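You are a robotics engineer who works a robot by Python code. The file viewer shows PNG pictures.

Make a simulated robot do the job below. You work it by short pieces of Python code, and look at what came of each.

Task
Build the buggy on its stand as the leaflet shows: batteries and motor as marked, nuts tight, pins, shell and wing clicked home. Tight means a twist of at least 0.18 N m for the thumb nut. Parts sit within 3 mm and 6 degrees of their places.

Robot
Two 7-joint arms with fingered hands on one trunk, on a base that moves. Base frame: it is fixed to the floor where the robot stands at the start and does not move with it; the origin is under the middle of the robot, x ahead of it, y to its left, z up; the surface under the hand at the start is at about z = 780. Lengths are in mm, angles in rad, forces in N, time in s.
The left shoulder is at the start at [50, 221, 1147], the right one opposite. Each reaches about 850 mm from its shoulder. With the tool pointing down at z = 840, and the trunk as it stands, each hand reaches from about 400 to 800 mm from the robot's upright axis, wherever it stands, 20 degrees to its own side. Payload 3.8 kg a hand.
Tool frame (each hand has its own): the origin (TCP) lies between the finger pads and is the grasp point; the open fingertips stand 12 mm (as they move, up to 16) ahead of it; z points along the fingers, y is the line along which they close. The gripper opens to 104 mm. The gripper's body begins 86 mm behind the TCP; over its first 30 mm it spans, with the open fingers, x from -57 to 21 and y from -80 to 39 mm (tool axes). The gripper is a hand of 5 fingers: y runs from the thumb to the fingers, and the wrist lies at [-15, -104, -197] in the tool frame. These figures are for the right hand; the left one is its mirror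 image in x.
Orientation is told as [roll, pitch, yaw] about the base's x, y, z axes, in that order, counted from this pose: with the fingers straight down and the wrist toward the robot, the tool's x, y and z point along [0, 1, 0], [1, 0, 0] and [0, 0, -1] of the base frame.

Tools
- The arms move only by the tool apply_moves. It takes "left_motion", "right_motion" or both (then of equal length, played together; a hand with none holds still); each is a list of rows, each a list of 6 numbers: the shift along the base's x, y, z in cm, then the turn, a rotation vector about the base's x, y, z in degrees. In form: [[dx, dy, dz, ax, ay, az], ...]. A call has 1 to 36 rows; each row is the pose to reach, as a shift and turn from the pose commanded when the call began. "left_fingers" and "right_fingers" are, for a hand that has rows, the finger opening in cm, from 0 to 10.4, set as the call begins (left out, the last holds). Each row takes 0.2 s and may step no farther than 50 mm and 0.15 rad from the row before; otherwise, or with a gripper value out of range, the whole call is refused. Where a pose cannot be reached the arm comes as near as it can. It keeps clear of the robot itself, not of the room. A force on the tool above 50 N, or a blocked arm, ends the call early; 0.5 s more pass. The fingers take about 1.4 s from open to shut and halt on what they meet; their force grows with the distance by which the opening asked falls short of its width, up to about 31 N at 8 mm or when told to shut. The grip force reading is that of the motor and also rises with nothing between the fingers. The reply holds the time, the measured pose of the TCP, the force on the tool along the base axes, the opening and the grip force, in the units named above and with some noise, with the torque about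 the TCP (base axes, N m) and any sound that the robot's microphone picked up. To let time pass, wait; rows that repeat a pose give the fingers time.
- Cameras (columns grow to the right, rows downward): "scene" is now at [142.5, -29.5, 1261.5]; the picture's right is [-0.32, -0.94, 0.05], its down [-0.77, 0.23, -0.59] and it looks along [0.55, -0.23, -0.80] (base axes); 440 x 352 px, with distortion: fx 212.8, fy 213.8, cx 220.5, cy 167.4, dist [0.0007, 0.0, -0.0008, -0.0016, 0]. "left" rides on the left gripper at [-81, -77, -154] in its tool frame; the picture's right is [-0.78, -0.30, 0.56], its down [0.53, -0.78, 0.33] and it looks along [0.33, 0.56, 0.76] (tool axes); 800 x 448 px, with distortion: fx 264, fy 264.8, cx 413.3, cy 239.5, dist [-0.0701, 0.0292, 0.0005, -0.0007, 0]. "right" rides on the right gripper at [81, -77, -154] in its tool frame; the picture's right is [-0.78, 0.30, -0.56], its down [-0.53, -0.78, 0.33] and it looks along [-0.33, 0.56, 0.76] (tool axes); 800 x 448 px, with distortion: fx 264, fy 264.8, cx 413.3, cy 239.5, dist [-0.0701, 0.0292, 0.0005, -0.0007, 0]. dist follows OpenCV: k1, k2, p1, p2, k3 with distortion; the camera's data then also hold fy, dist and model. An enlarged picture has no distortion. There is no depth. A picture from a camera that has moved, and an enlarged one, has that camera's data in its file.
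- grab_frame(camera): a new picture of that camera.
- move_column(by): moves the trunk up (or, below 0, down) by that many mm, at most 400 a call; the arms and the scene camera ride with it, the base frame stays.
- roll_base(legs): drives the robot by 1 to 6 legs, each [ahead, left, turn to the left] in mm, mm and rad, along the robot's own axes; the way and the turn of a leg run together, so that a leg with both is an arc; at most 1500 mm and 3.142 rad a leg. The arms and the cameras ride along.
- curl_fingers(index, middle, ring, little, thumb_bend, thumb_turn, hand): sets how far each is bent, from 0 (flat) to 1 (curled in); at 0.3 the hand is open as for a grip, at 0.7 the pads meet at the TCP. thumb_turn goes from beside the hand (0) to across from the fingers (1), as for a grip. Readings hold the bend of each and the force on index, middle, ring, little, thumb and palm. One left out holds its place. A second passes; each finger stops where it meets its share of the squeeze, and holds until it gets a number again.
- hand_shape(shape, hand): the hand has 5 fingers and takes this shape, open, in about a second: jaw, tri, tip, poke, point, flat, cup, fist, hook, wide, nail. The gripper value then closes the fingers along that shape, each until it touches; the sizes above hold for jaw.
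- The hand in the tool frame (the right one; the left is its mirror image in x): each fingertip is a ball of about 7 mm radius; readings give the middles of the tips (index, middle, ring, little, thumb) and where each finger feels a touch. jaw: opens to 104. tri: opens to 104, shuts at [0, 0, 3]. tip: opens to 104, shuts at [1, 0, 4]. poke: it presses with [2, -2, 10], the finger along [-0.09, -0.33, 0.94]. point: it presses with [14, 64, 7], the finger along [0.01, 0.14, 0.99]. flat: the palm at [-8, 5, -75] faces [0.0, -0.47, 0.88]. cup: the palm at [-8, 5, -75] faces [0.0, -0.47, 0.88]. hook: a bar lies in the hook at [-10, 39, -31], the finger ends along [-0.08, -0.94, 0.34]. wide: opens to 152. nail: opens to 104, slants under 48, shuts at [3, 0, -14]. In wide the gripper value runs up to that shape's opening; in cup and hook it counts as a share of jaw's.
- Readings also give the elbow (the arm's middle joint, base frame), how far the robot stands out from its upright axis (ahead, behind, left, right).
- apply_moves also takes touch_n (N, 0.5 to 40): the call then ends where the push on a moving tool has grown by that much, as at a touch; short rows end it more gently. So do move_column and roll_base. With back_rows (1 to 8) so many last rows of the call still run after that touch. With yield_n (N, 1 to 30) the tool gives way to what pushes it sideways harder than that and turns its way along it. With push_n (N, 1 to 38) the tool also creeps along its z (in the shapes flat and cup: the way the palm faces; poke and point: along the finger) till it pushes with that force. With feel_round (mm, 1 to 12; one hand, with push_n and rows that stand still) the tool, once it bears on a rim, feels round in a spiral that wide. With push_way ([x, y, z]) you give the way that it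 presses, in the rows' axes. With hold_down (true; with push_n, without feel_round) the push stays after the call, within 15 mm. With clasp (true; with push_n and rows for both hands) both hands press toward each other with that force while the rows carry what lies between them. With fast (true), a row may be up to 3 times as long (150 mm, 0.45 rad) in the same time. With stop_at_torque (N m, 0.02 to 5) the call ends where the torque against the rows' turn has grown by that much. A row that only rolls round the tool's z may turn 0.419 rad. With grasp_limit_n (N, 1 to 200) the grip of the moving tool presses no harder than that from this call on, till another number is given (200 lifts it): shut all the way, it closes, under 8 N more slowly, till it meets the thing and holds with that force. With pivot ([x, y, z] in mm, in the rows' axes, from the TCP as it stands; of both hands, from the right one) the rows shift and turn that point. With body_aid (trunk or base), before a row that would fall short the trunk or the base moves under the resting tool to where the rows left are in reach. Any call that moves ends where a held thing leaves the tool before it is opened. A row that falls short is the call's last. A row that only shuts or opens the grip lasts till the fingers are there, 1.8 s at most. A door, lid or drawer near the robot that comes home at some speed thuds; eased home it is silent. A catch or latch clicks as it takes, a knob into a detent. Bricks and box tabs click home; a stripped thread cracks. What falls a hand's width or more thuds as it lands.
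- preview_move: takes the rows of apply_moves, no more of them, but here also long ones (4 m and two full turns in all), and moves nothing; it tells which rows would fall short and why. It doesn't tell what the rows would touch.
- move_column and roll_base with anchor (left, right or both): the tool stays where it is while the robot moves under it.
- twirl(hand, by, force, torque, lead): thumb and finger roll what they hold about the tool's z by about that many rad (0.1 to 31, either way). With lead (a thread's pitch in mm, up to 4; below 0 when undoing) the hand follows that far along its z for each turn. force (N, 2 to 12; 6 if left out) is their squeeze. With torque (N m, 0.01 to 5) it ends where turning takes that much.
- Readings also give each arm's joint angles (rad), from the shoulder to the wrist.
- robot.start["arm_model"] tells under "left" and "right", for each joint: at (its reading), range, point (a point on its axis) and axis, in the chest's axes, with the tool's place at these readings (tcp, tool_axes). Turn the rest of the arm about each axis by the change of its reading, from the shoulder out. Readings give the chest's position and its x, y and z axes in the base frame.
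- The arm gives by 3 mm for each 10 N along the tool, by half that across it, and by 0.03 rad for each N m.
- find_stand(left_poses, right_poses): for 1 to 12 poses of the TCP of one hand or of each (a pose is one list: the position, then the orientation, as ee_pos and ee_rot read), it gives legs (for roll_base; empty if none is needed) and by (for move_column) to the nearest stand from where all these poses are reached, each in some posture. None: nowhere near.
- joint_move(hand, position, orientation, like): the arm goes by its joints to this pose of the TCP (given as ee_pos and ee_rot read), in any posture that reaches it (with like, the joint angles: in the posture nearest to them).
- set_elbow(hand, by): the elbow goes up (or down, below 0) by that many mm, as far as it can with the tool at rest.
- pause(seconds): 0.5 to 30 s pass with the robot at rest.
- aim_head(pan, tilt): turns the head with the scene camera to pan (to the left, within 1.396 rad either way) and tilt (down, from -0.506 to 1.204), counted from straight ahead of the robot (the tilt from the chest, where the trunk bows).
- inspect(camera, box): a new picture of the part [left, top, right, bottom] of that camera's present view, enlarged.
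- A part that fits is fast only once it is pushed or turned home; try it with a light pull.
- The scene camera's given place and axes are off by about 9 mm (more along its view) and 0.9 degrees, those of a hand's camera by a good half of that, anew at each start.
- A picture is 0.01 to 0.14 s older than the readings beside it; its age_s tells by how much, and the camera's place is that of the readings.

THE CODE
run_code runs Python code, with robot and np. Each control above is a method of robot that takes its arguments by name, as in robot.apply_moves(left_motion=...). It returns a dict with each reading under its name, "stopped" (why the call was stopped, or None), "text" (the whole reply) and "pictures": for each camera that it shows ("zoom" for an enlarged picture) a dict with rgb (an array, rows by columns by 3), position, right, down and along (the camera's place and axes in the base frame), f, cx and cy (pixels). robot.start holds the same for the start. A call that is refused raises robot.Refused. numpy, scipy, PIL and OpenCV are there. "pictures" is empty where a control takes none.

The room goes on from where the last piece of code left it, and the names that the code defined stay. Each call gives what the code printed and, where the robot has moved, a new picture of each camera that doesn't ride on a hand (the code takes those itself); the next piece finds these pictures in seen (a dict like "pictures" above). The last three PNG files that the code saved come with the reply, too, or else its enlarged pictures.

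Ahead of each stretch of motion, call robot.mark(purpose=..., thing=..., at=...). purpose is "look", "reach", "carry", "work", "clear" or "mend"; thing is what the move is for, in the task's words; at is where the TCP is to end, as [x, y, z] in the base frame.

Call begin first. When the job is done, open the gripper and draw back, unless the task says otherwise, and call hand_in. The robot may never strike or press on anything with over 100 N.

Request:
begin()

```text
The code runs in /workdir/runs/start0.
t: 0.0
left_ee_pos: [465.7, 57.0, 1130.1]
left_ee_rot: [0.0, 0.001, 0.0]
left_ft_force: [1.2, -0.9, -0.4]
left_torque: [0.0, 0.03, 0.0]
left_grip_width: 103.6
left_grip_force: 0.0
left_shape: jaw
left_bend: [0.3, 0.3, 0.3, 0.3, 0.3, 0.97]
left_finger forces: [0.0, 0.1, 0.1, 0.0, 0.0, 0.1]
left_fingertips: [[-5.2, 58.4, 2.6], [10.9, 59.6, 4.4], [27.8, 60.9, -0.5], [42.6, 57.0, -18.8], [-0.3, -59.1, 2.6]]
left_joint angles: [1.609, 0.49, -0.906, 1.986, 1.028, -2.011, 1.148]
left_elbow: [317.3, 338.6, 1136.5]
right_ee_pos: [514.4, -337.6, 1068.1]
right_ee_rot: [0.0, -0.001, -0.001]
right_ft_force: [0.0, -0.3, -0.3]
right_torque: [0.0, 0.0, 0.02]
right_grip_width: 103.5
right_grip_force: 0.1
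right_shape: jaw
right_bend: [0.3, 0.3, 0.3, 0.3, 0.3, 0.97]
right_finger forces: [0.0, 0.1, 0.0, 0.0, 0.0, 0.1]
right_fingertips: [[6.1, 57.0, 3.1], [-11.0, 59.7, 4.4], [-28.1, 59.0, 0.2], [-42.9, 56.5, -19.2], [0.3, -59.0, 2.0]]
right_joint angles: [-0.073, 2.014, 0.346, 1.943, 1.662, -0.951, 0.606]
right_elbow: [105.4, -482.1, 1273.9]
trunk travel left (down, up): [-225.0, 231.0]
robot x, y, heading: [-0.5, 0.9, 0.005]
stands out: [590.0, 327.0, 409.0, 558.0]
chest position: [10.2, 0.2, 1153.2]
chest axes: [[0.99, 0.0, -0.1411], [0.0, 1.0, 0.0001], [0.1411, -0.0001, 0.99]]
head pan, tilt: [-0.333, 0.799]
at 0 s; pictures: scene
```

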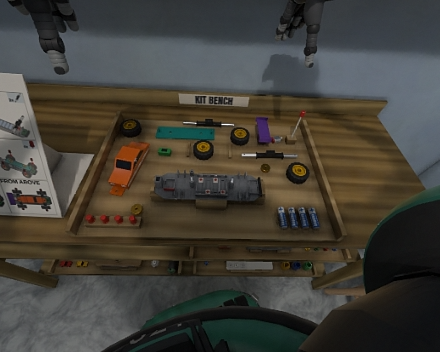

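```python
from PIL import Image
import json
print(robot.start.keys())
print({k:(v if k!='rgb' else v.shape) for k,v in robot.start['pictures']['scene'].items()})
print(robot.start['arm_model'])
def save(p,name,scale=1):
    im=Image.fromarray(p['rgb'])
    if scale!=1: im=im.resize((int(im.width*scale),int(im.height*scale)),Image.LANCZOS)
    im.save(name)
L=robot.grab_frame(camera='left'); R=robot.grab_frame(camera='right')
print(L['text'])
save(L['pictures']['left'],'l.png'); save(R['pictures']['right'],'r.png')
z=robot.inspect(camera='scene',box=[70,90,340,250]); 
print(z['text']); print({k:(v if k!='rgb' else v.shape) for k,v in z['pictures']['zoom'].items()})
save(z['pictures']['zoom'],'z.png')
```

```text
dict_keys(['stopped', 'text', 't', 'left_ee_pos', 'left_ee_rot', 'left_ft_force', 'left_torque', 'left_grip_width', 'left_grip_force', 'left_shape', 'left_bend', 'left_finger forces', 'left_fingertips', 'left_joint angles', 'left_elbow', 'right_ee_pos', 'right_ee_rot', 'right_ft_force', 'right_torque', 'right_grip_width', 'right_grip_force', 'right_shape', 'right_bend', 'right_finger forces', 'right_fingertips', 'right_joint angles', 'right_elbow', 'trunk travel left (down, up)', 'robot x, y, heading', 'stands out', 'chest position', 'chest axes', 'head pan, tilt', 'pictures', 'arm_model'])
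{'position': array([ 142.5,  -29.5, 1261.5]), 'right': array([-0.3243, -0.9448,  0.0462]), 'down': array([-0.769 ,  0.2349, -0.5946]), 'along': array([ 0.5509, -0.2283, -0.8027]), 'f': 212.8, 'cx': 220.5, 'cy': 167.4, 'fy': 213.8, 'dist': array([ 0.0007,  0.    , -0.0008, -0.0016,  0.    ]), 'model': 'radial', 'age_s': 0.032, 'rgb': (352, 440, 3)}
{'left': {'at': [1.60972, 0.49114, -0.90583, 1.98688, 1.02748, -2.0101, 1.1479], 'range': [[-1.15192, 2.96706], [-0.40143, 2.56563], [-2.56563, 2.56563], [0.03491, 2.51327], [-2.86234, 2.86234], [-2.00713, 2.00713], [-3.00197, 3.00197]], 'point': [[39.7, 152.2, 0.2], [39.7, 221.2, 0.2], [116.9, 262.5, 3.2], [307.2, 338.4, 29.0], [331.1, 256.2, 96.6], [322.4, 72.2, 222.2], [361.4, 72.2, 183.4]], 'axis': [[0.0, -1.0, 0.0001], [-0.0392, 0.0001, 0.9992], [-0.8811, -0.4716, -0.0345], [0.3216, -0.5442, -0.7749], [0.0391, 0.8253, -0.5634], [-0.6436, -0.4105, -0.646], [-0.7084, 0.0, 0.7058]], 'slides': [False, False, False, False, False, False, False], 'tcp': [453.6, 57.2, 41.7], 'tool_axes': [[0.0, 1.0, -0.0001], [0.99, 0.0, 0.141], [0.141, -0.0001, -0.99]]}, 'right': {'at': [-0.07365, 2.01411, 0.34488, 1.94238, 1.66068, -0.95103, 0.60615], 'range': [[-1.15192, 2.96706], [-0.40143, 2.56563], [-2.56563, 2.56563], [0.03491, 2.51327], [-2.86234, 2.86234], [-2.00713, 2.00713], [-3.00197, 3.00197]], 'point': [[39.7, -152.0, 0.2], [39.7, -221.0, 0.2], [42.4, -300.2, 37.7], [77.3, -480.5, 132.1], [181.3, -455.3, 153.2], [378.4, -352.0, 167.5], [417.4, -352.0, 128.7]], 'axis': [[0.0, -1.0, 0.0001], [-0.9973, 0.0, 0.0733], [0.0315, -0.9033, 0.4278], [-0.2748, 0.4037, 0.8726], [0.884, 0.4631, 0.0642], [0.4013, -0.8221, 0.4038], [0.7086, -0.0006, -0.7056]], 'slides': [False, False, False, False, False, False, False], 'tcp': [509.7, -337.1, -13.0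], 'tool_axes': [[0.0007, 1.0, -0.0002], [0.99, -0.0007, 0.1413], [0.1413, -0.0003, -0.99]]}}
taken
1.63 times; it has an f, cx and cy of its own
{'position': array([ 142.5,  -29.5, 1261.5]), 'right': array([-0.3243, -0.9448,  0.0462]), 'down': array([-0.769 ,  0.2349, -0.5946]), 'along': array([ 0.5509, -0.2283, -0.8027]), 'f': 346.8, 'cx': 244.4, 'cy': 170.9, 'age_s': 0.032, 'rgb': (351, 440, 3)}
at 0 s; pictures: l.png, r.png, z.png
```

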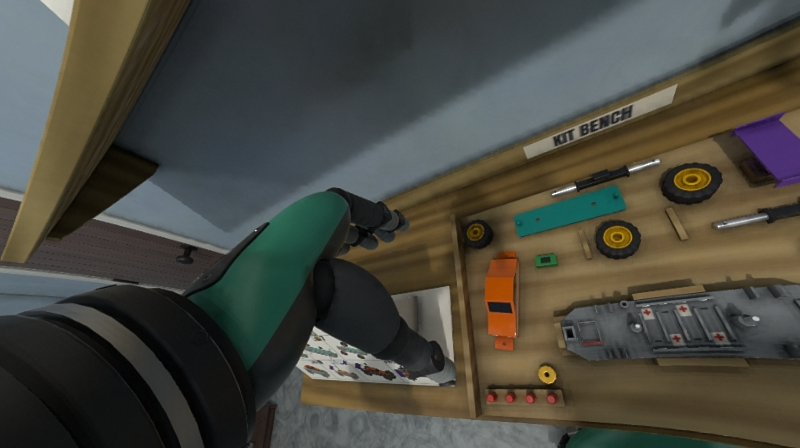

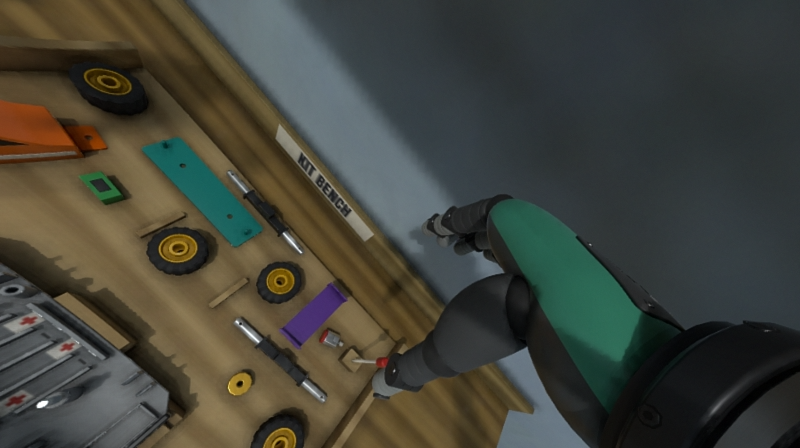

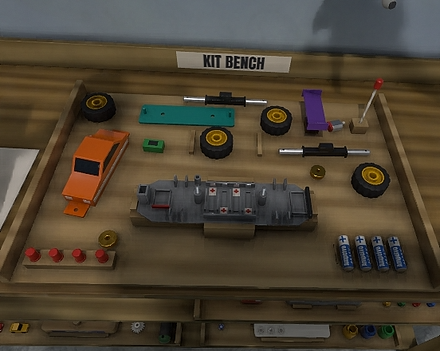

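```python
robot.mark(purpose='look',thing='leaflet',at=[466,57,1130])
r=robot.aim_head(pan=0.55,tilt=0.7)
print(r['text'])
```

```text
t: 1.6
left_ee_pos: [465.7, 57.0, 1130.1]
left_ee_rot: [0.0, 0.001, 0.0]
left_ft_force: [0.2, 0.6, 0.2]
left_torque: [0.01, 0.02, 0.01]
left_grip_width: 103.6
left_grip_force: 0.0
left_shape: jaw
left_bend: [0.3, 0.3, 0.3, 0.3, 0.3, 0.97]
left_finger forces: [0.0, 0.1, 0.0, 0.1, 0.1, 0.1]
left_fingertips: [[-5.2, 58.4, 2.6], [10.9, 59.6, 4.4], [27.8, 60.9, -0.5], [42.6, 57.0, -18.8], [-0.3, -59.1, 2.6]]
left_joint angles: [1.609, 0.49, -0.906, 1.986, 1.028, -2.011, 1.148]
left_elbow: [317.3, 338.6, 1136.5]
right_ee_pos: [514.3, -337.7, 1068.1]
right_ee_rot: [0.0, -0.001, -0.001]
right_ft_force: [0.3, 0.4, 1.2]
right_torque: [0.0, 0.0, 0.02]
right_grip_width: 103.5
right_grip_force: 0.1
right_shape: jaw
right_bend: [0.3, 0.3, 0.3, 0.3, 0.3, 0.97]
right_finger forces: [0.0, 0.0, 0.0, 0.0, 0.0, 0.0]
right_fingertips: [[6.1, 57.0, 3.1], [-11.0, 59.7, 4.4], [-28.1, 59.0, 0.2], [-42.9, 56.5, -19.2], [0.3, -59.0, 2.0]]
right_joint angles: [-0.073, 2.014, 0.346, 1.943, 1.662, -0.951, 0.606]
right_elbow: [105.4, -482.1, 1273.9]
trunk travel left (down, up): [-225.0, 231.0]
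robot x, y, heading: [-0.5, 0.9, 0.005]
stands out: [590.0, 327.0, 409.0, 558.0]
chest position: [10.2, 0.2, 1153.2]
chest axes: [[0.99, 0.0, -0.141], [0.0, 1.0, 0.0001], [0.141, -0.0001, 0.99]]
head pan, tilt: [0.552, 0.7]
at 2 s; pictures: scene
```

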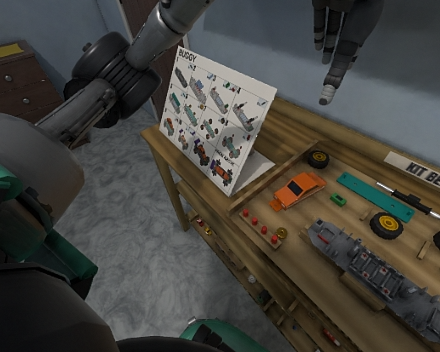

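```python
import cv2
def zoom(cam,box,name=None,scale=2):
    z=robot.inspect(camera=cam,box=box)
    p=z['pictures']['zoom']
    if name: save(p,name,scale)
    return p
p=zoom('scene',[150,40,290,200],'z1.png',2.5)
print(p['rgb'].shape,p['f'])
p=zoom('scene',[160,45,233,104],'z2.png',2.5)
p=zoom('scene',[205,70,278,129],'z3.png',2.5)
```

```text
(351, 440, 3) 468.6
at 2 s; pictures: z1.png, z2.png, z3.png
```

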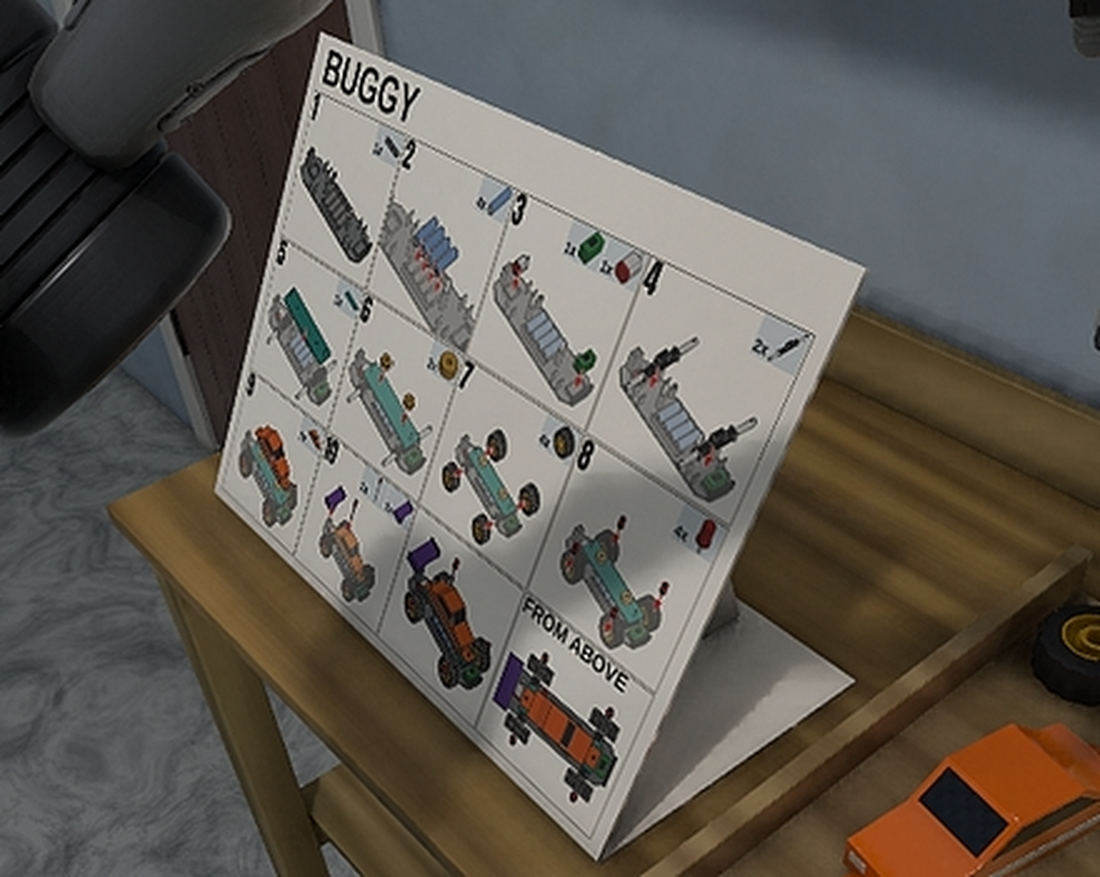

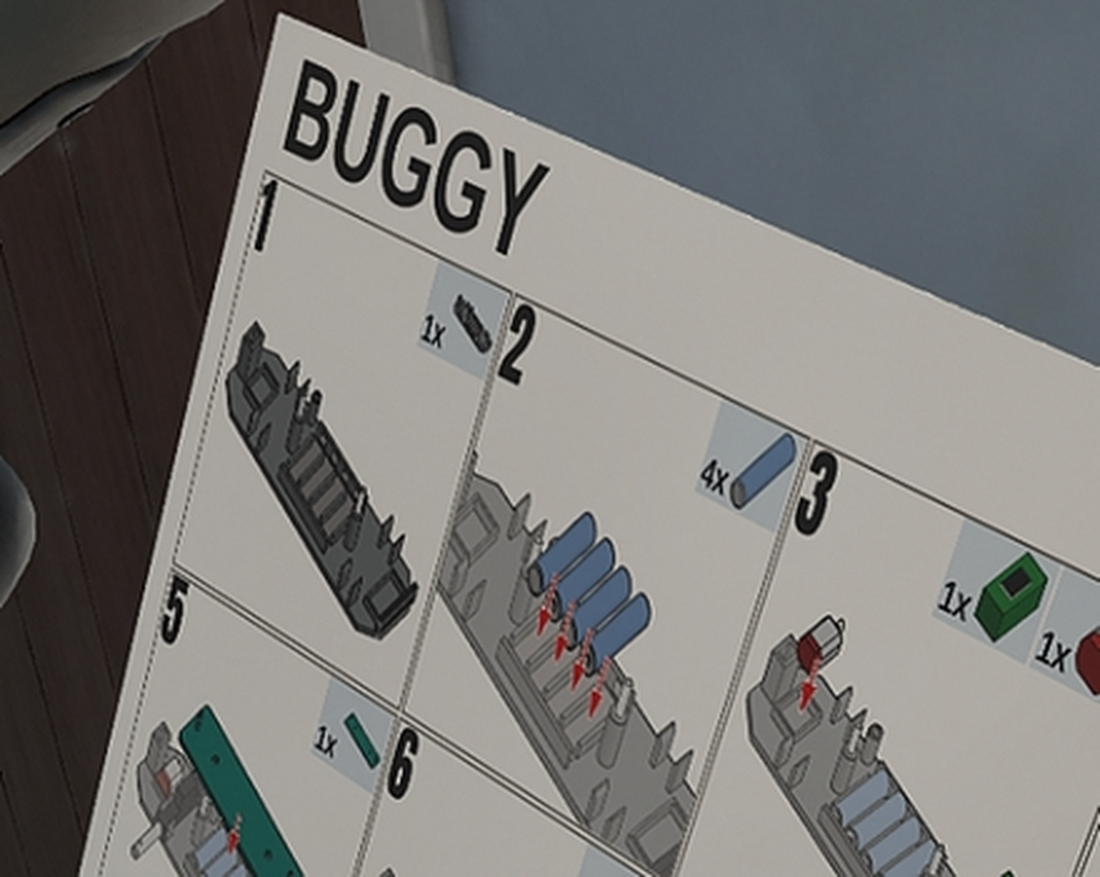

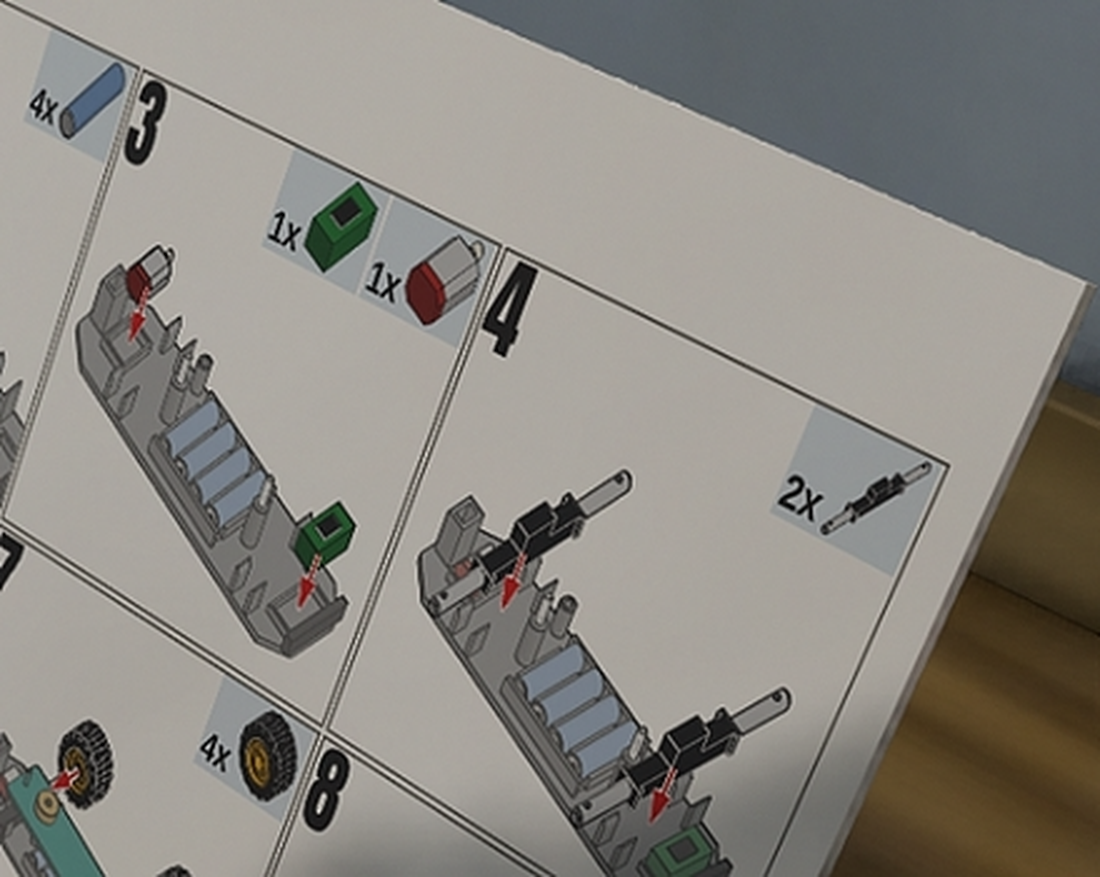

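```python
def ray(p,u,v):
    x=(u-p['cx'])/p['f']; y=(v-p['cy'])/p.get('fy',p['f'])
    if 'dist' in p and p['dist'] is not None:
        K=np.array([[p['f'],0,p['cx']],[0,p.get('fy',p['f']),p['cy']],[0,0,1]])
        q=cv2.undistortPoints(np.array([[[u,v]]],float),K,np.array(p['dist'],float))[0,0]
        x,y=q
    d=np.array(p['right'])*x+np.array(p['down'])*y+np.array(p['along'])
    return d/np.linalg.norm(d)
def onz(p,u,v,z):
    d=ray(p,u,v); o=np.array(p['position'],float)
    return o+d*(z-o[2])/d[2]
def proj(p,P):
    P=np.atleast_2d(np.array(P,float)); d=P-np.array(p['position'],float)
    Rm=np.array([p['right'],p['down'],p['along']],float)
    c=d@Rm.T
    x=c[:,0]/c[:,2]; y=c[:,1]/c[:,2]
    if 'dist' in p and p['dist'] is not None:
        k1,k2,p1,p2,k3=p['dist']; r2=x*x+y*y; s=1+k1*r2+k2*r2**2+k3*r2**3
        x,y=x*s+2*p1*x*y+p2*(r2+2*x*x), y*s+p1*(r2+2*y*y)+2*p2*x*y
    return np.stack([x*p['f']+p['cx'],y*p.get('fy',p['f'])+p['cy']],1)
p0=zoom('scene',[150,40,290,200])
cs=np.array([[322,32],[866,268],[600,860],[216,492]])/2.5
dirs=np.array([ray(p0,*c) for c in cs])
def norm_xy(p,d): 
    c=np.array([p['right'],p['down'],p['along']])@d; return c[:2]/c[2]
nxy=np.array([norm_xy(p0,d) for d in dirs],np.float32)
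W,H=2400,1800
Hm=cv2.getPerspectiveTransform(np.array([[0,0],[W,0],[W,H],[0,H]],np.float32),nxy)
acc=np.zeros((H,W,3)); cnt=np.zeros((H,W,1))
for x0 in (152,185,210):
  for y0 in (42,85,110,140):
    p=zoom('scene',[x0,y0,x0+73,y0+58])
    K=np.array([[p['f'],0,p['cx']],[0,p['f'],p['cy']],[0,0,1]])
    M=K@Hm
    w=cv2.warpPerspective(p['rgb'].astype(np.float32),M,(W,H),flags=cv2.INTER_CUBIC|cv2.WARP_INVERSE_MAP)
    m=np.zeros(p['rgb'].shape[:2],np.float32); m[3:-3,3:-3]=1
    m=cv2.warpPerspective(m,M,(W,H),flags=cv2.INTER_NEAREST|cv2.WARP_INVERSE_MAP)[...,None]
    acc+=w*m; cnt+=m
leaf=np.clip(acc/np.maximum(cnt,1)*1.35,0,255).astype(np.uint8)
Image.fromarray(leaf[150:720]).resize((1800,428)).save('a.png')
Image.fromarray(leaf[680:1260]).resize((1800,435)).save('b.png')
Image.fromarray(leaf[1200:1800]).resize((1800,450)).save('c.png')
```

```text
at 2 s; pictures: a.png, b.png, c.png
```

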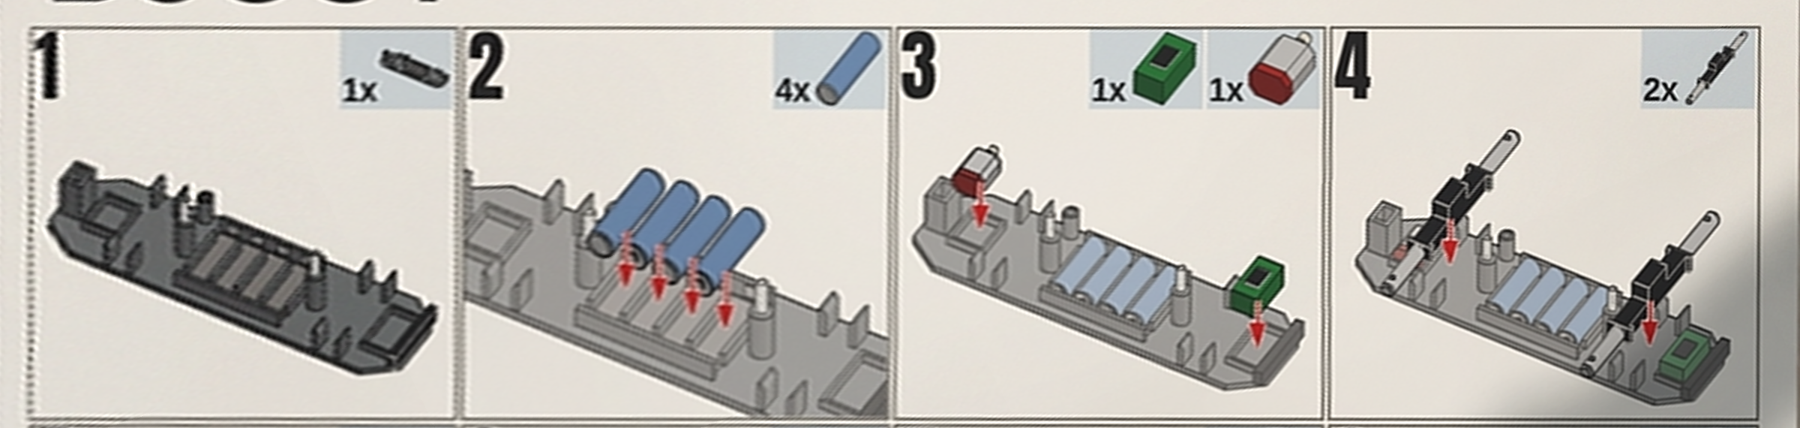

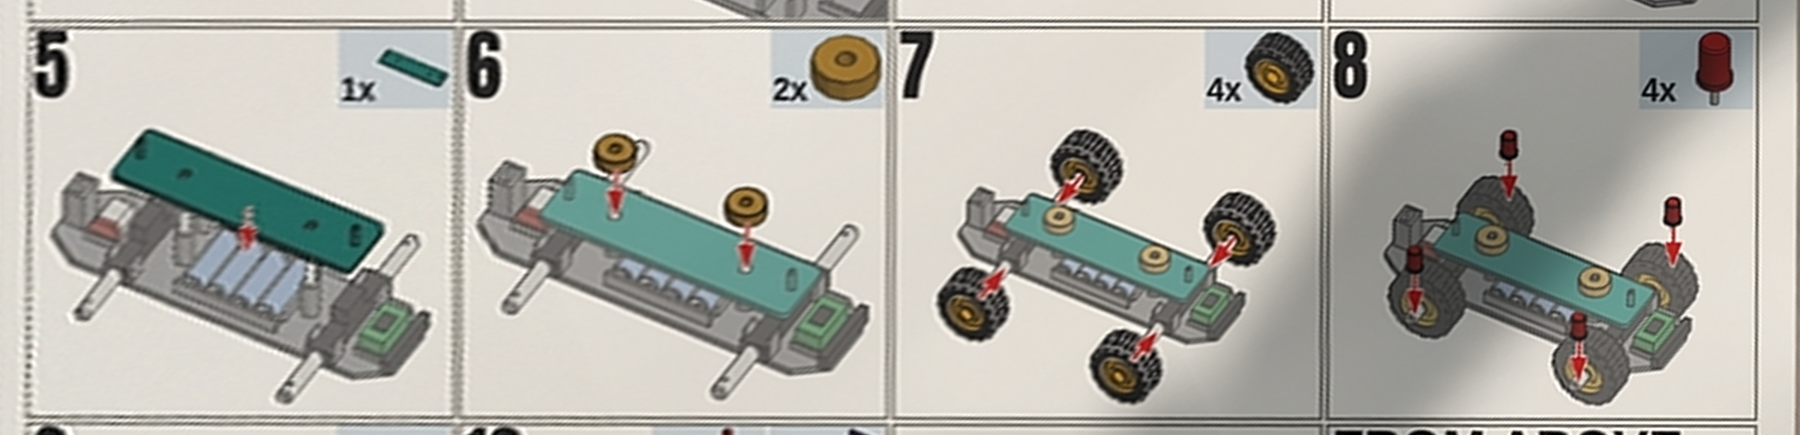

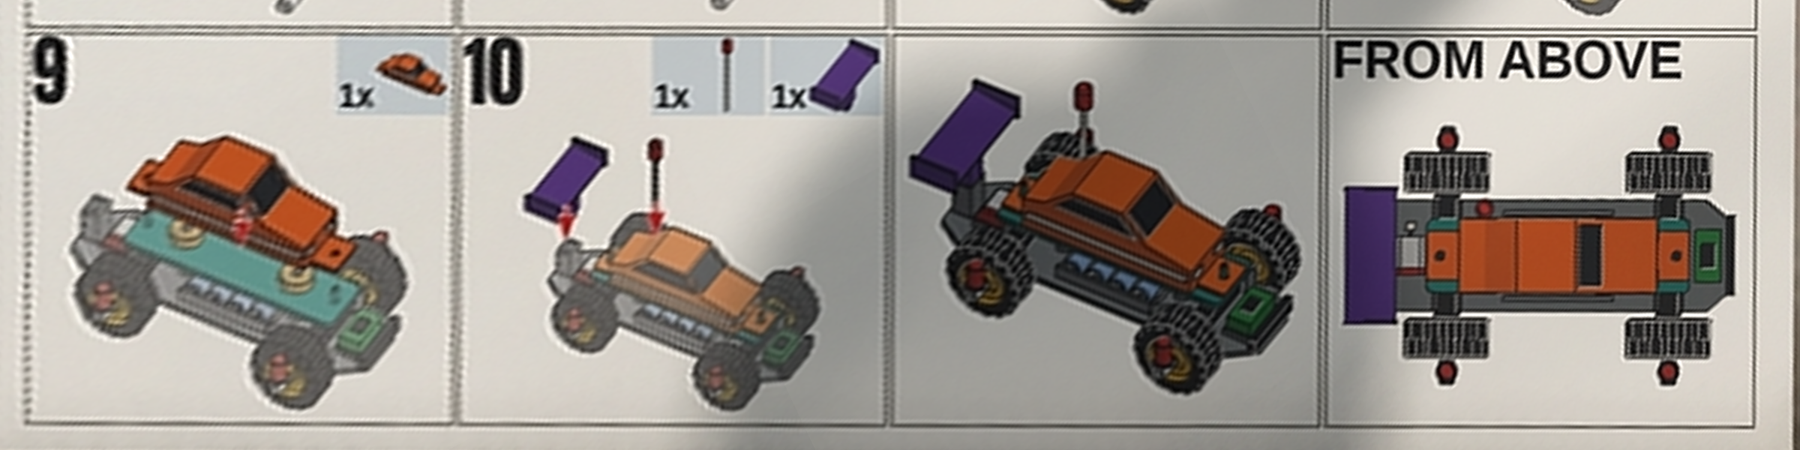

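```python
def panel(i):
    r,c=divmod(i,4); x0=40+c*577; y0=185+r*528
    return leaf[y0:y0+530,x0:x0+580]
im=np.concatenate([np.concatenate([panel(1),panel(3)],1),np.concatenate([panel(4),panel(11)],1)],0)
Image.fromarray(im).resize((1624,1484),Image.LANCZOS).save('a.png')
im=np.concatenate([np.concatenate([panel(7),panel(8)],1),np.concatenate([panel(9),panel(10)],1)],0)
Image.fromarray(im).resize((1624,1484),Image.LANCZOS).save('b.png')
p=zoom('scene',[235,140,400,270],'c.png',3)
```

```text
at 2 s; pictures: a.png, b.png, c.png
```

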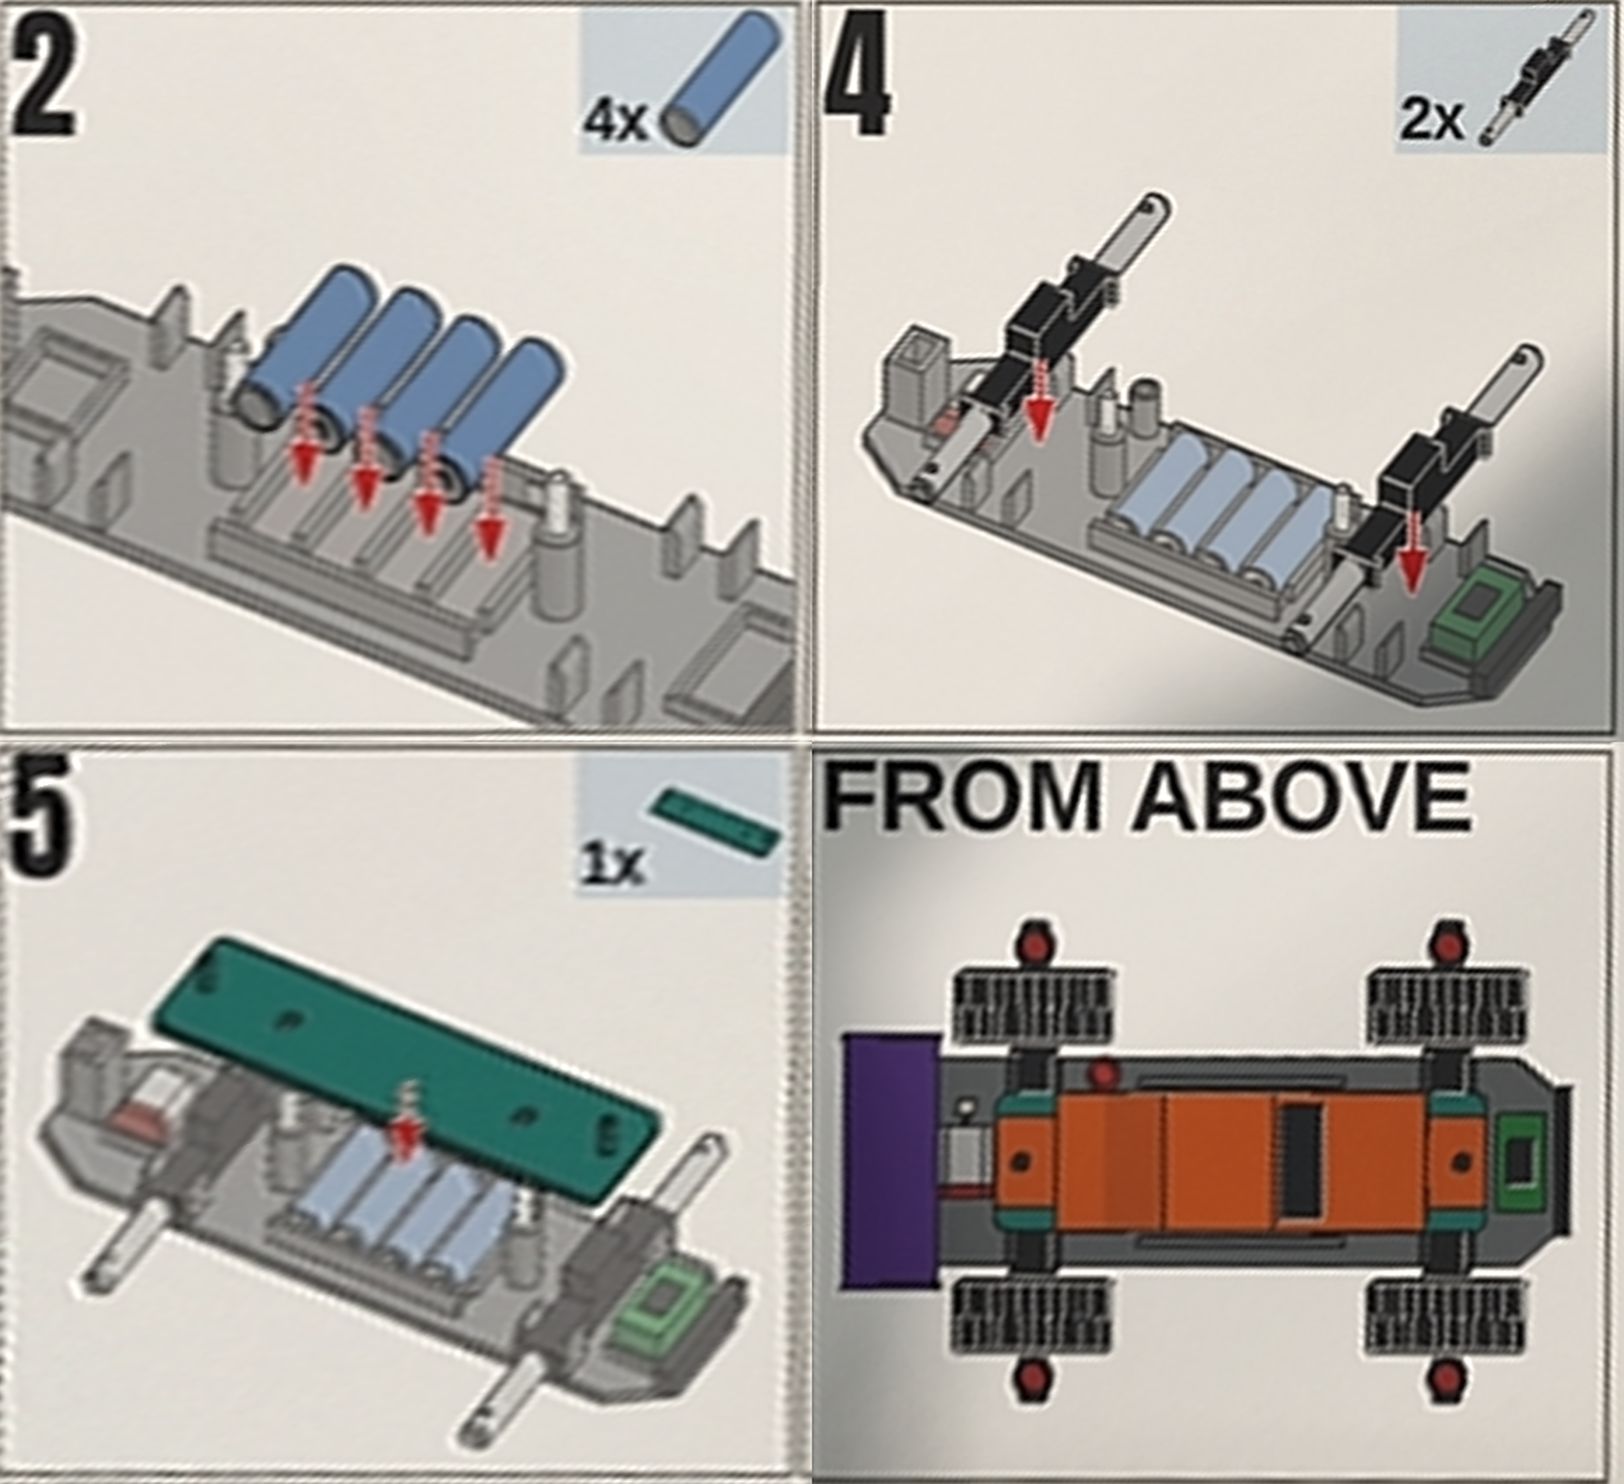

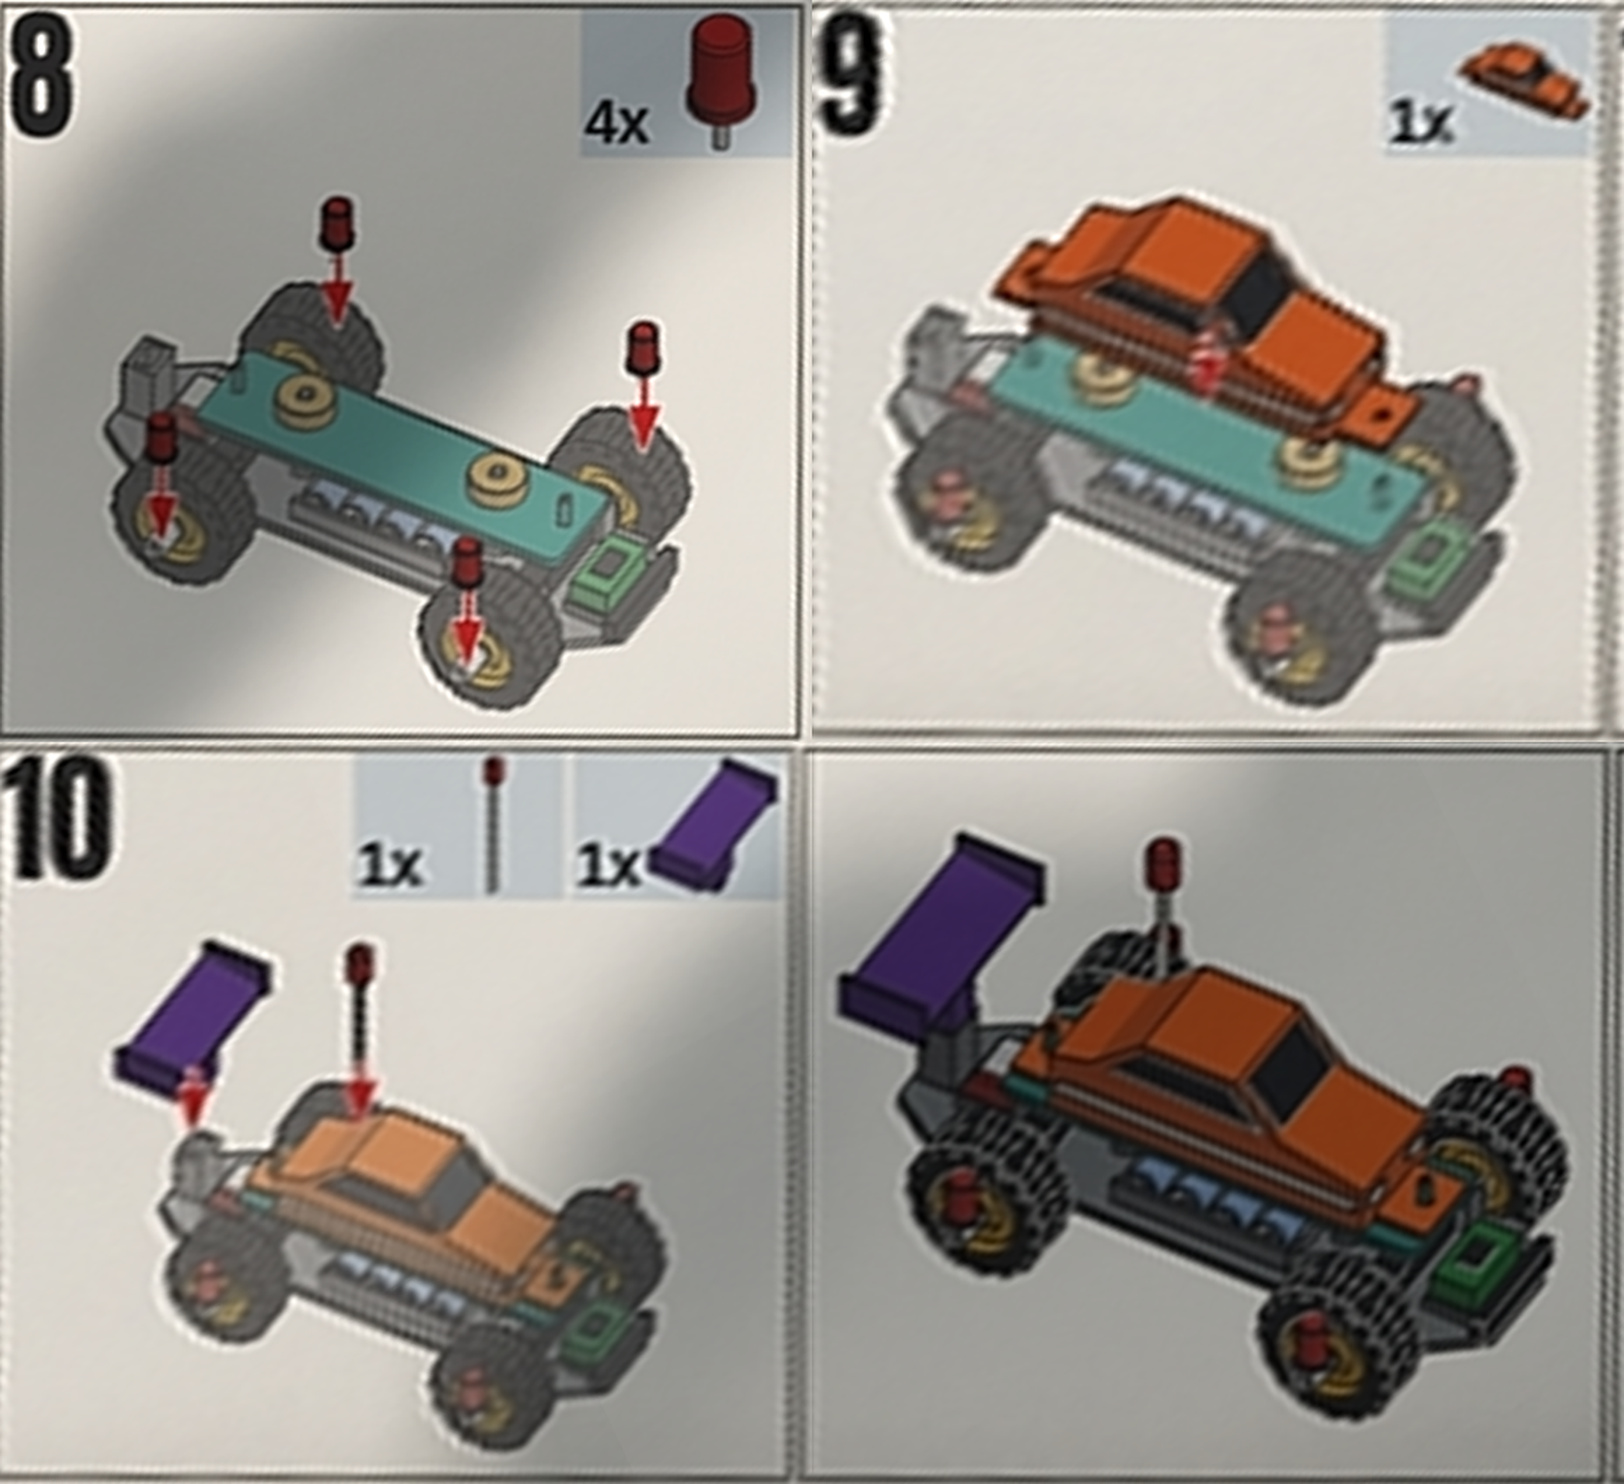

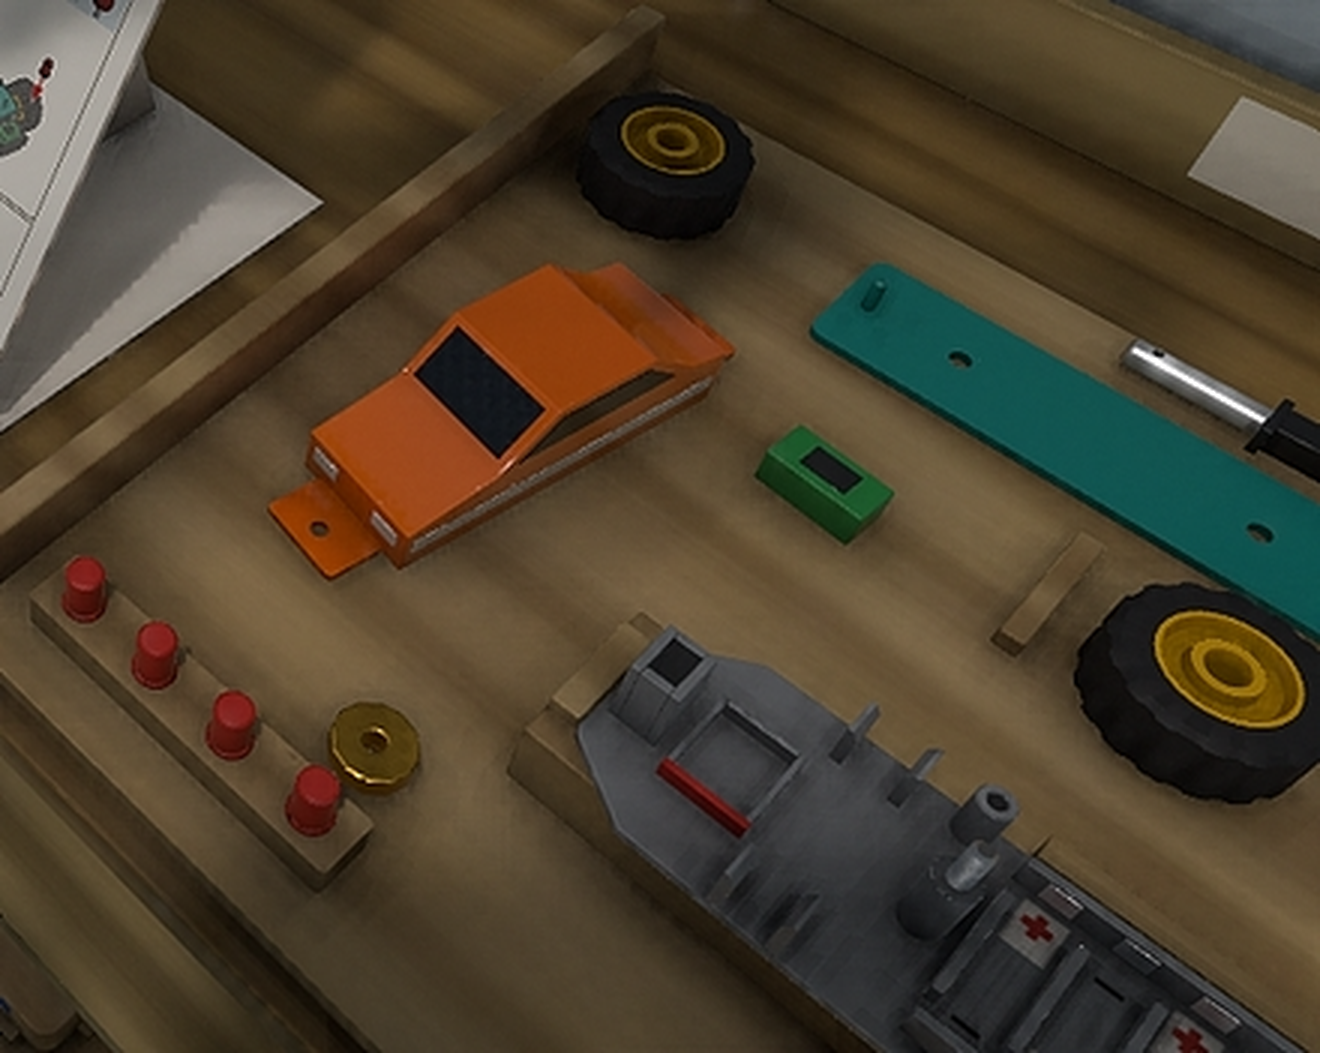

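```python
import pickle
robot.mark(purpose='look',thing='kit parts',at=[466,57,1130])
r=robot.aim_head(pan=-0.2,tilt=0.95)
S=r['pictures'].get('scene') or robot.grab_frame(camera='scene')['pictures']['scene']
print({k:v for k,v in S.items() if k!='rgb'})
S0=robot.start['pictures']['scene']
for n,(u,v) in dict(chassisL=(153,190),chassisR=(262,190),bat=(298,217),wheel1=(130,128),ant=(295,138),pins=(110,220),trayFR=(335,240),trayFL=(70,232)).items():
    print(n,onz(S0,u,v,785).round())
```

```text
{'position': array([ 134.7,  -16.2, 1249.9]), 'right': array([-0.1988, -0.9796,  0.0283]), 'down': array([-0.87  ,  0.1631, -0.4653]), 'along': array([ 0.4512, -0.1171, -0.8847]), 'f': 212.8, 'cx': 220.5, 'cy': 167.4, 'fy': 213.8, 'dist': array([ 0.0007,  0.    , -0.0008, -0.0016,  0.    ]), 'model': 'radial', 'age_s': 0.023}
chassisL [452.  22. 785.]
chassisR [ 368. -245.  785.]
bat [ 273. -297.  785.]
wheel1 [697.  57. 785.]
ant [ 510. -430.  785.]
pins [402. 127. 785.]
trayFR [ 198. -349.  785.]
trayFL [399. 209. 785.]
at 3 s; pictures: scene
```

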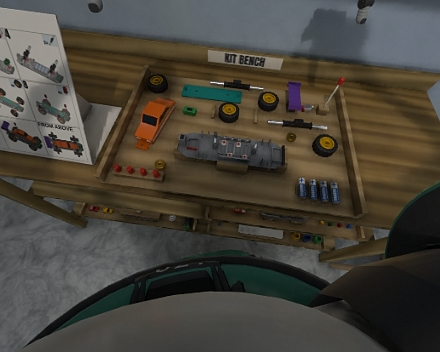

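```python
A1=zoom('scene',[168,120,241,178],'a.png',3)
A2=zoom('scene',[222,122,295,180],'b.png',3)
A3=zoom('scene',[280,152,353,210],'c.png',3)
```

```text
at 3 s; pictures: a.png, b.png, c.png
```

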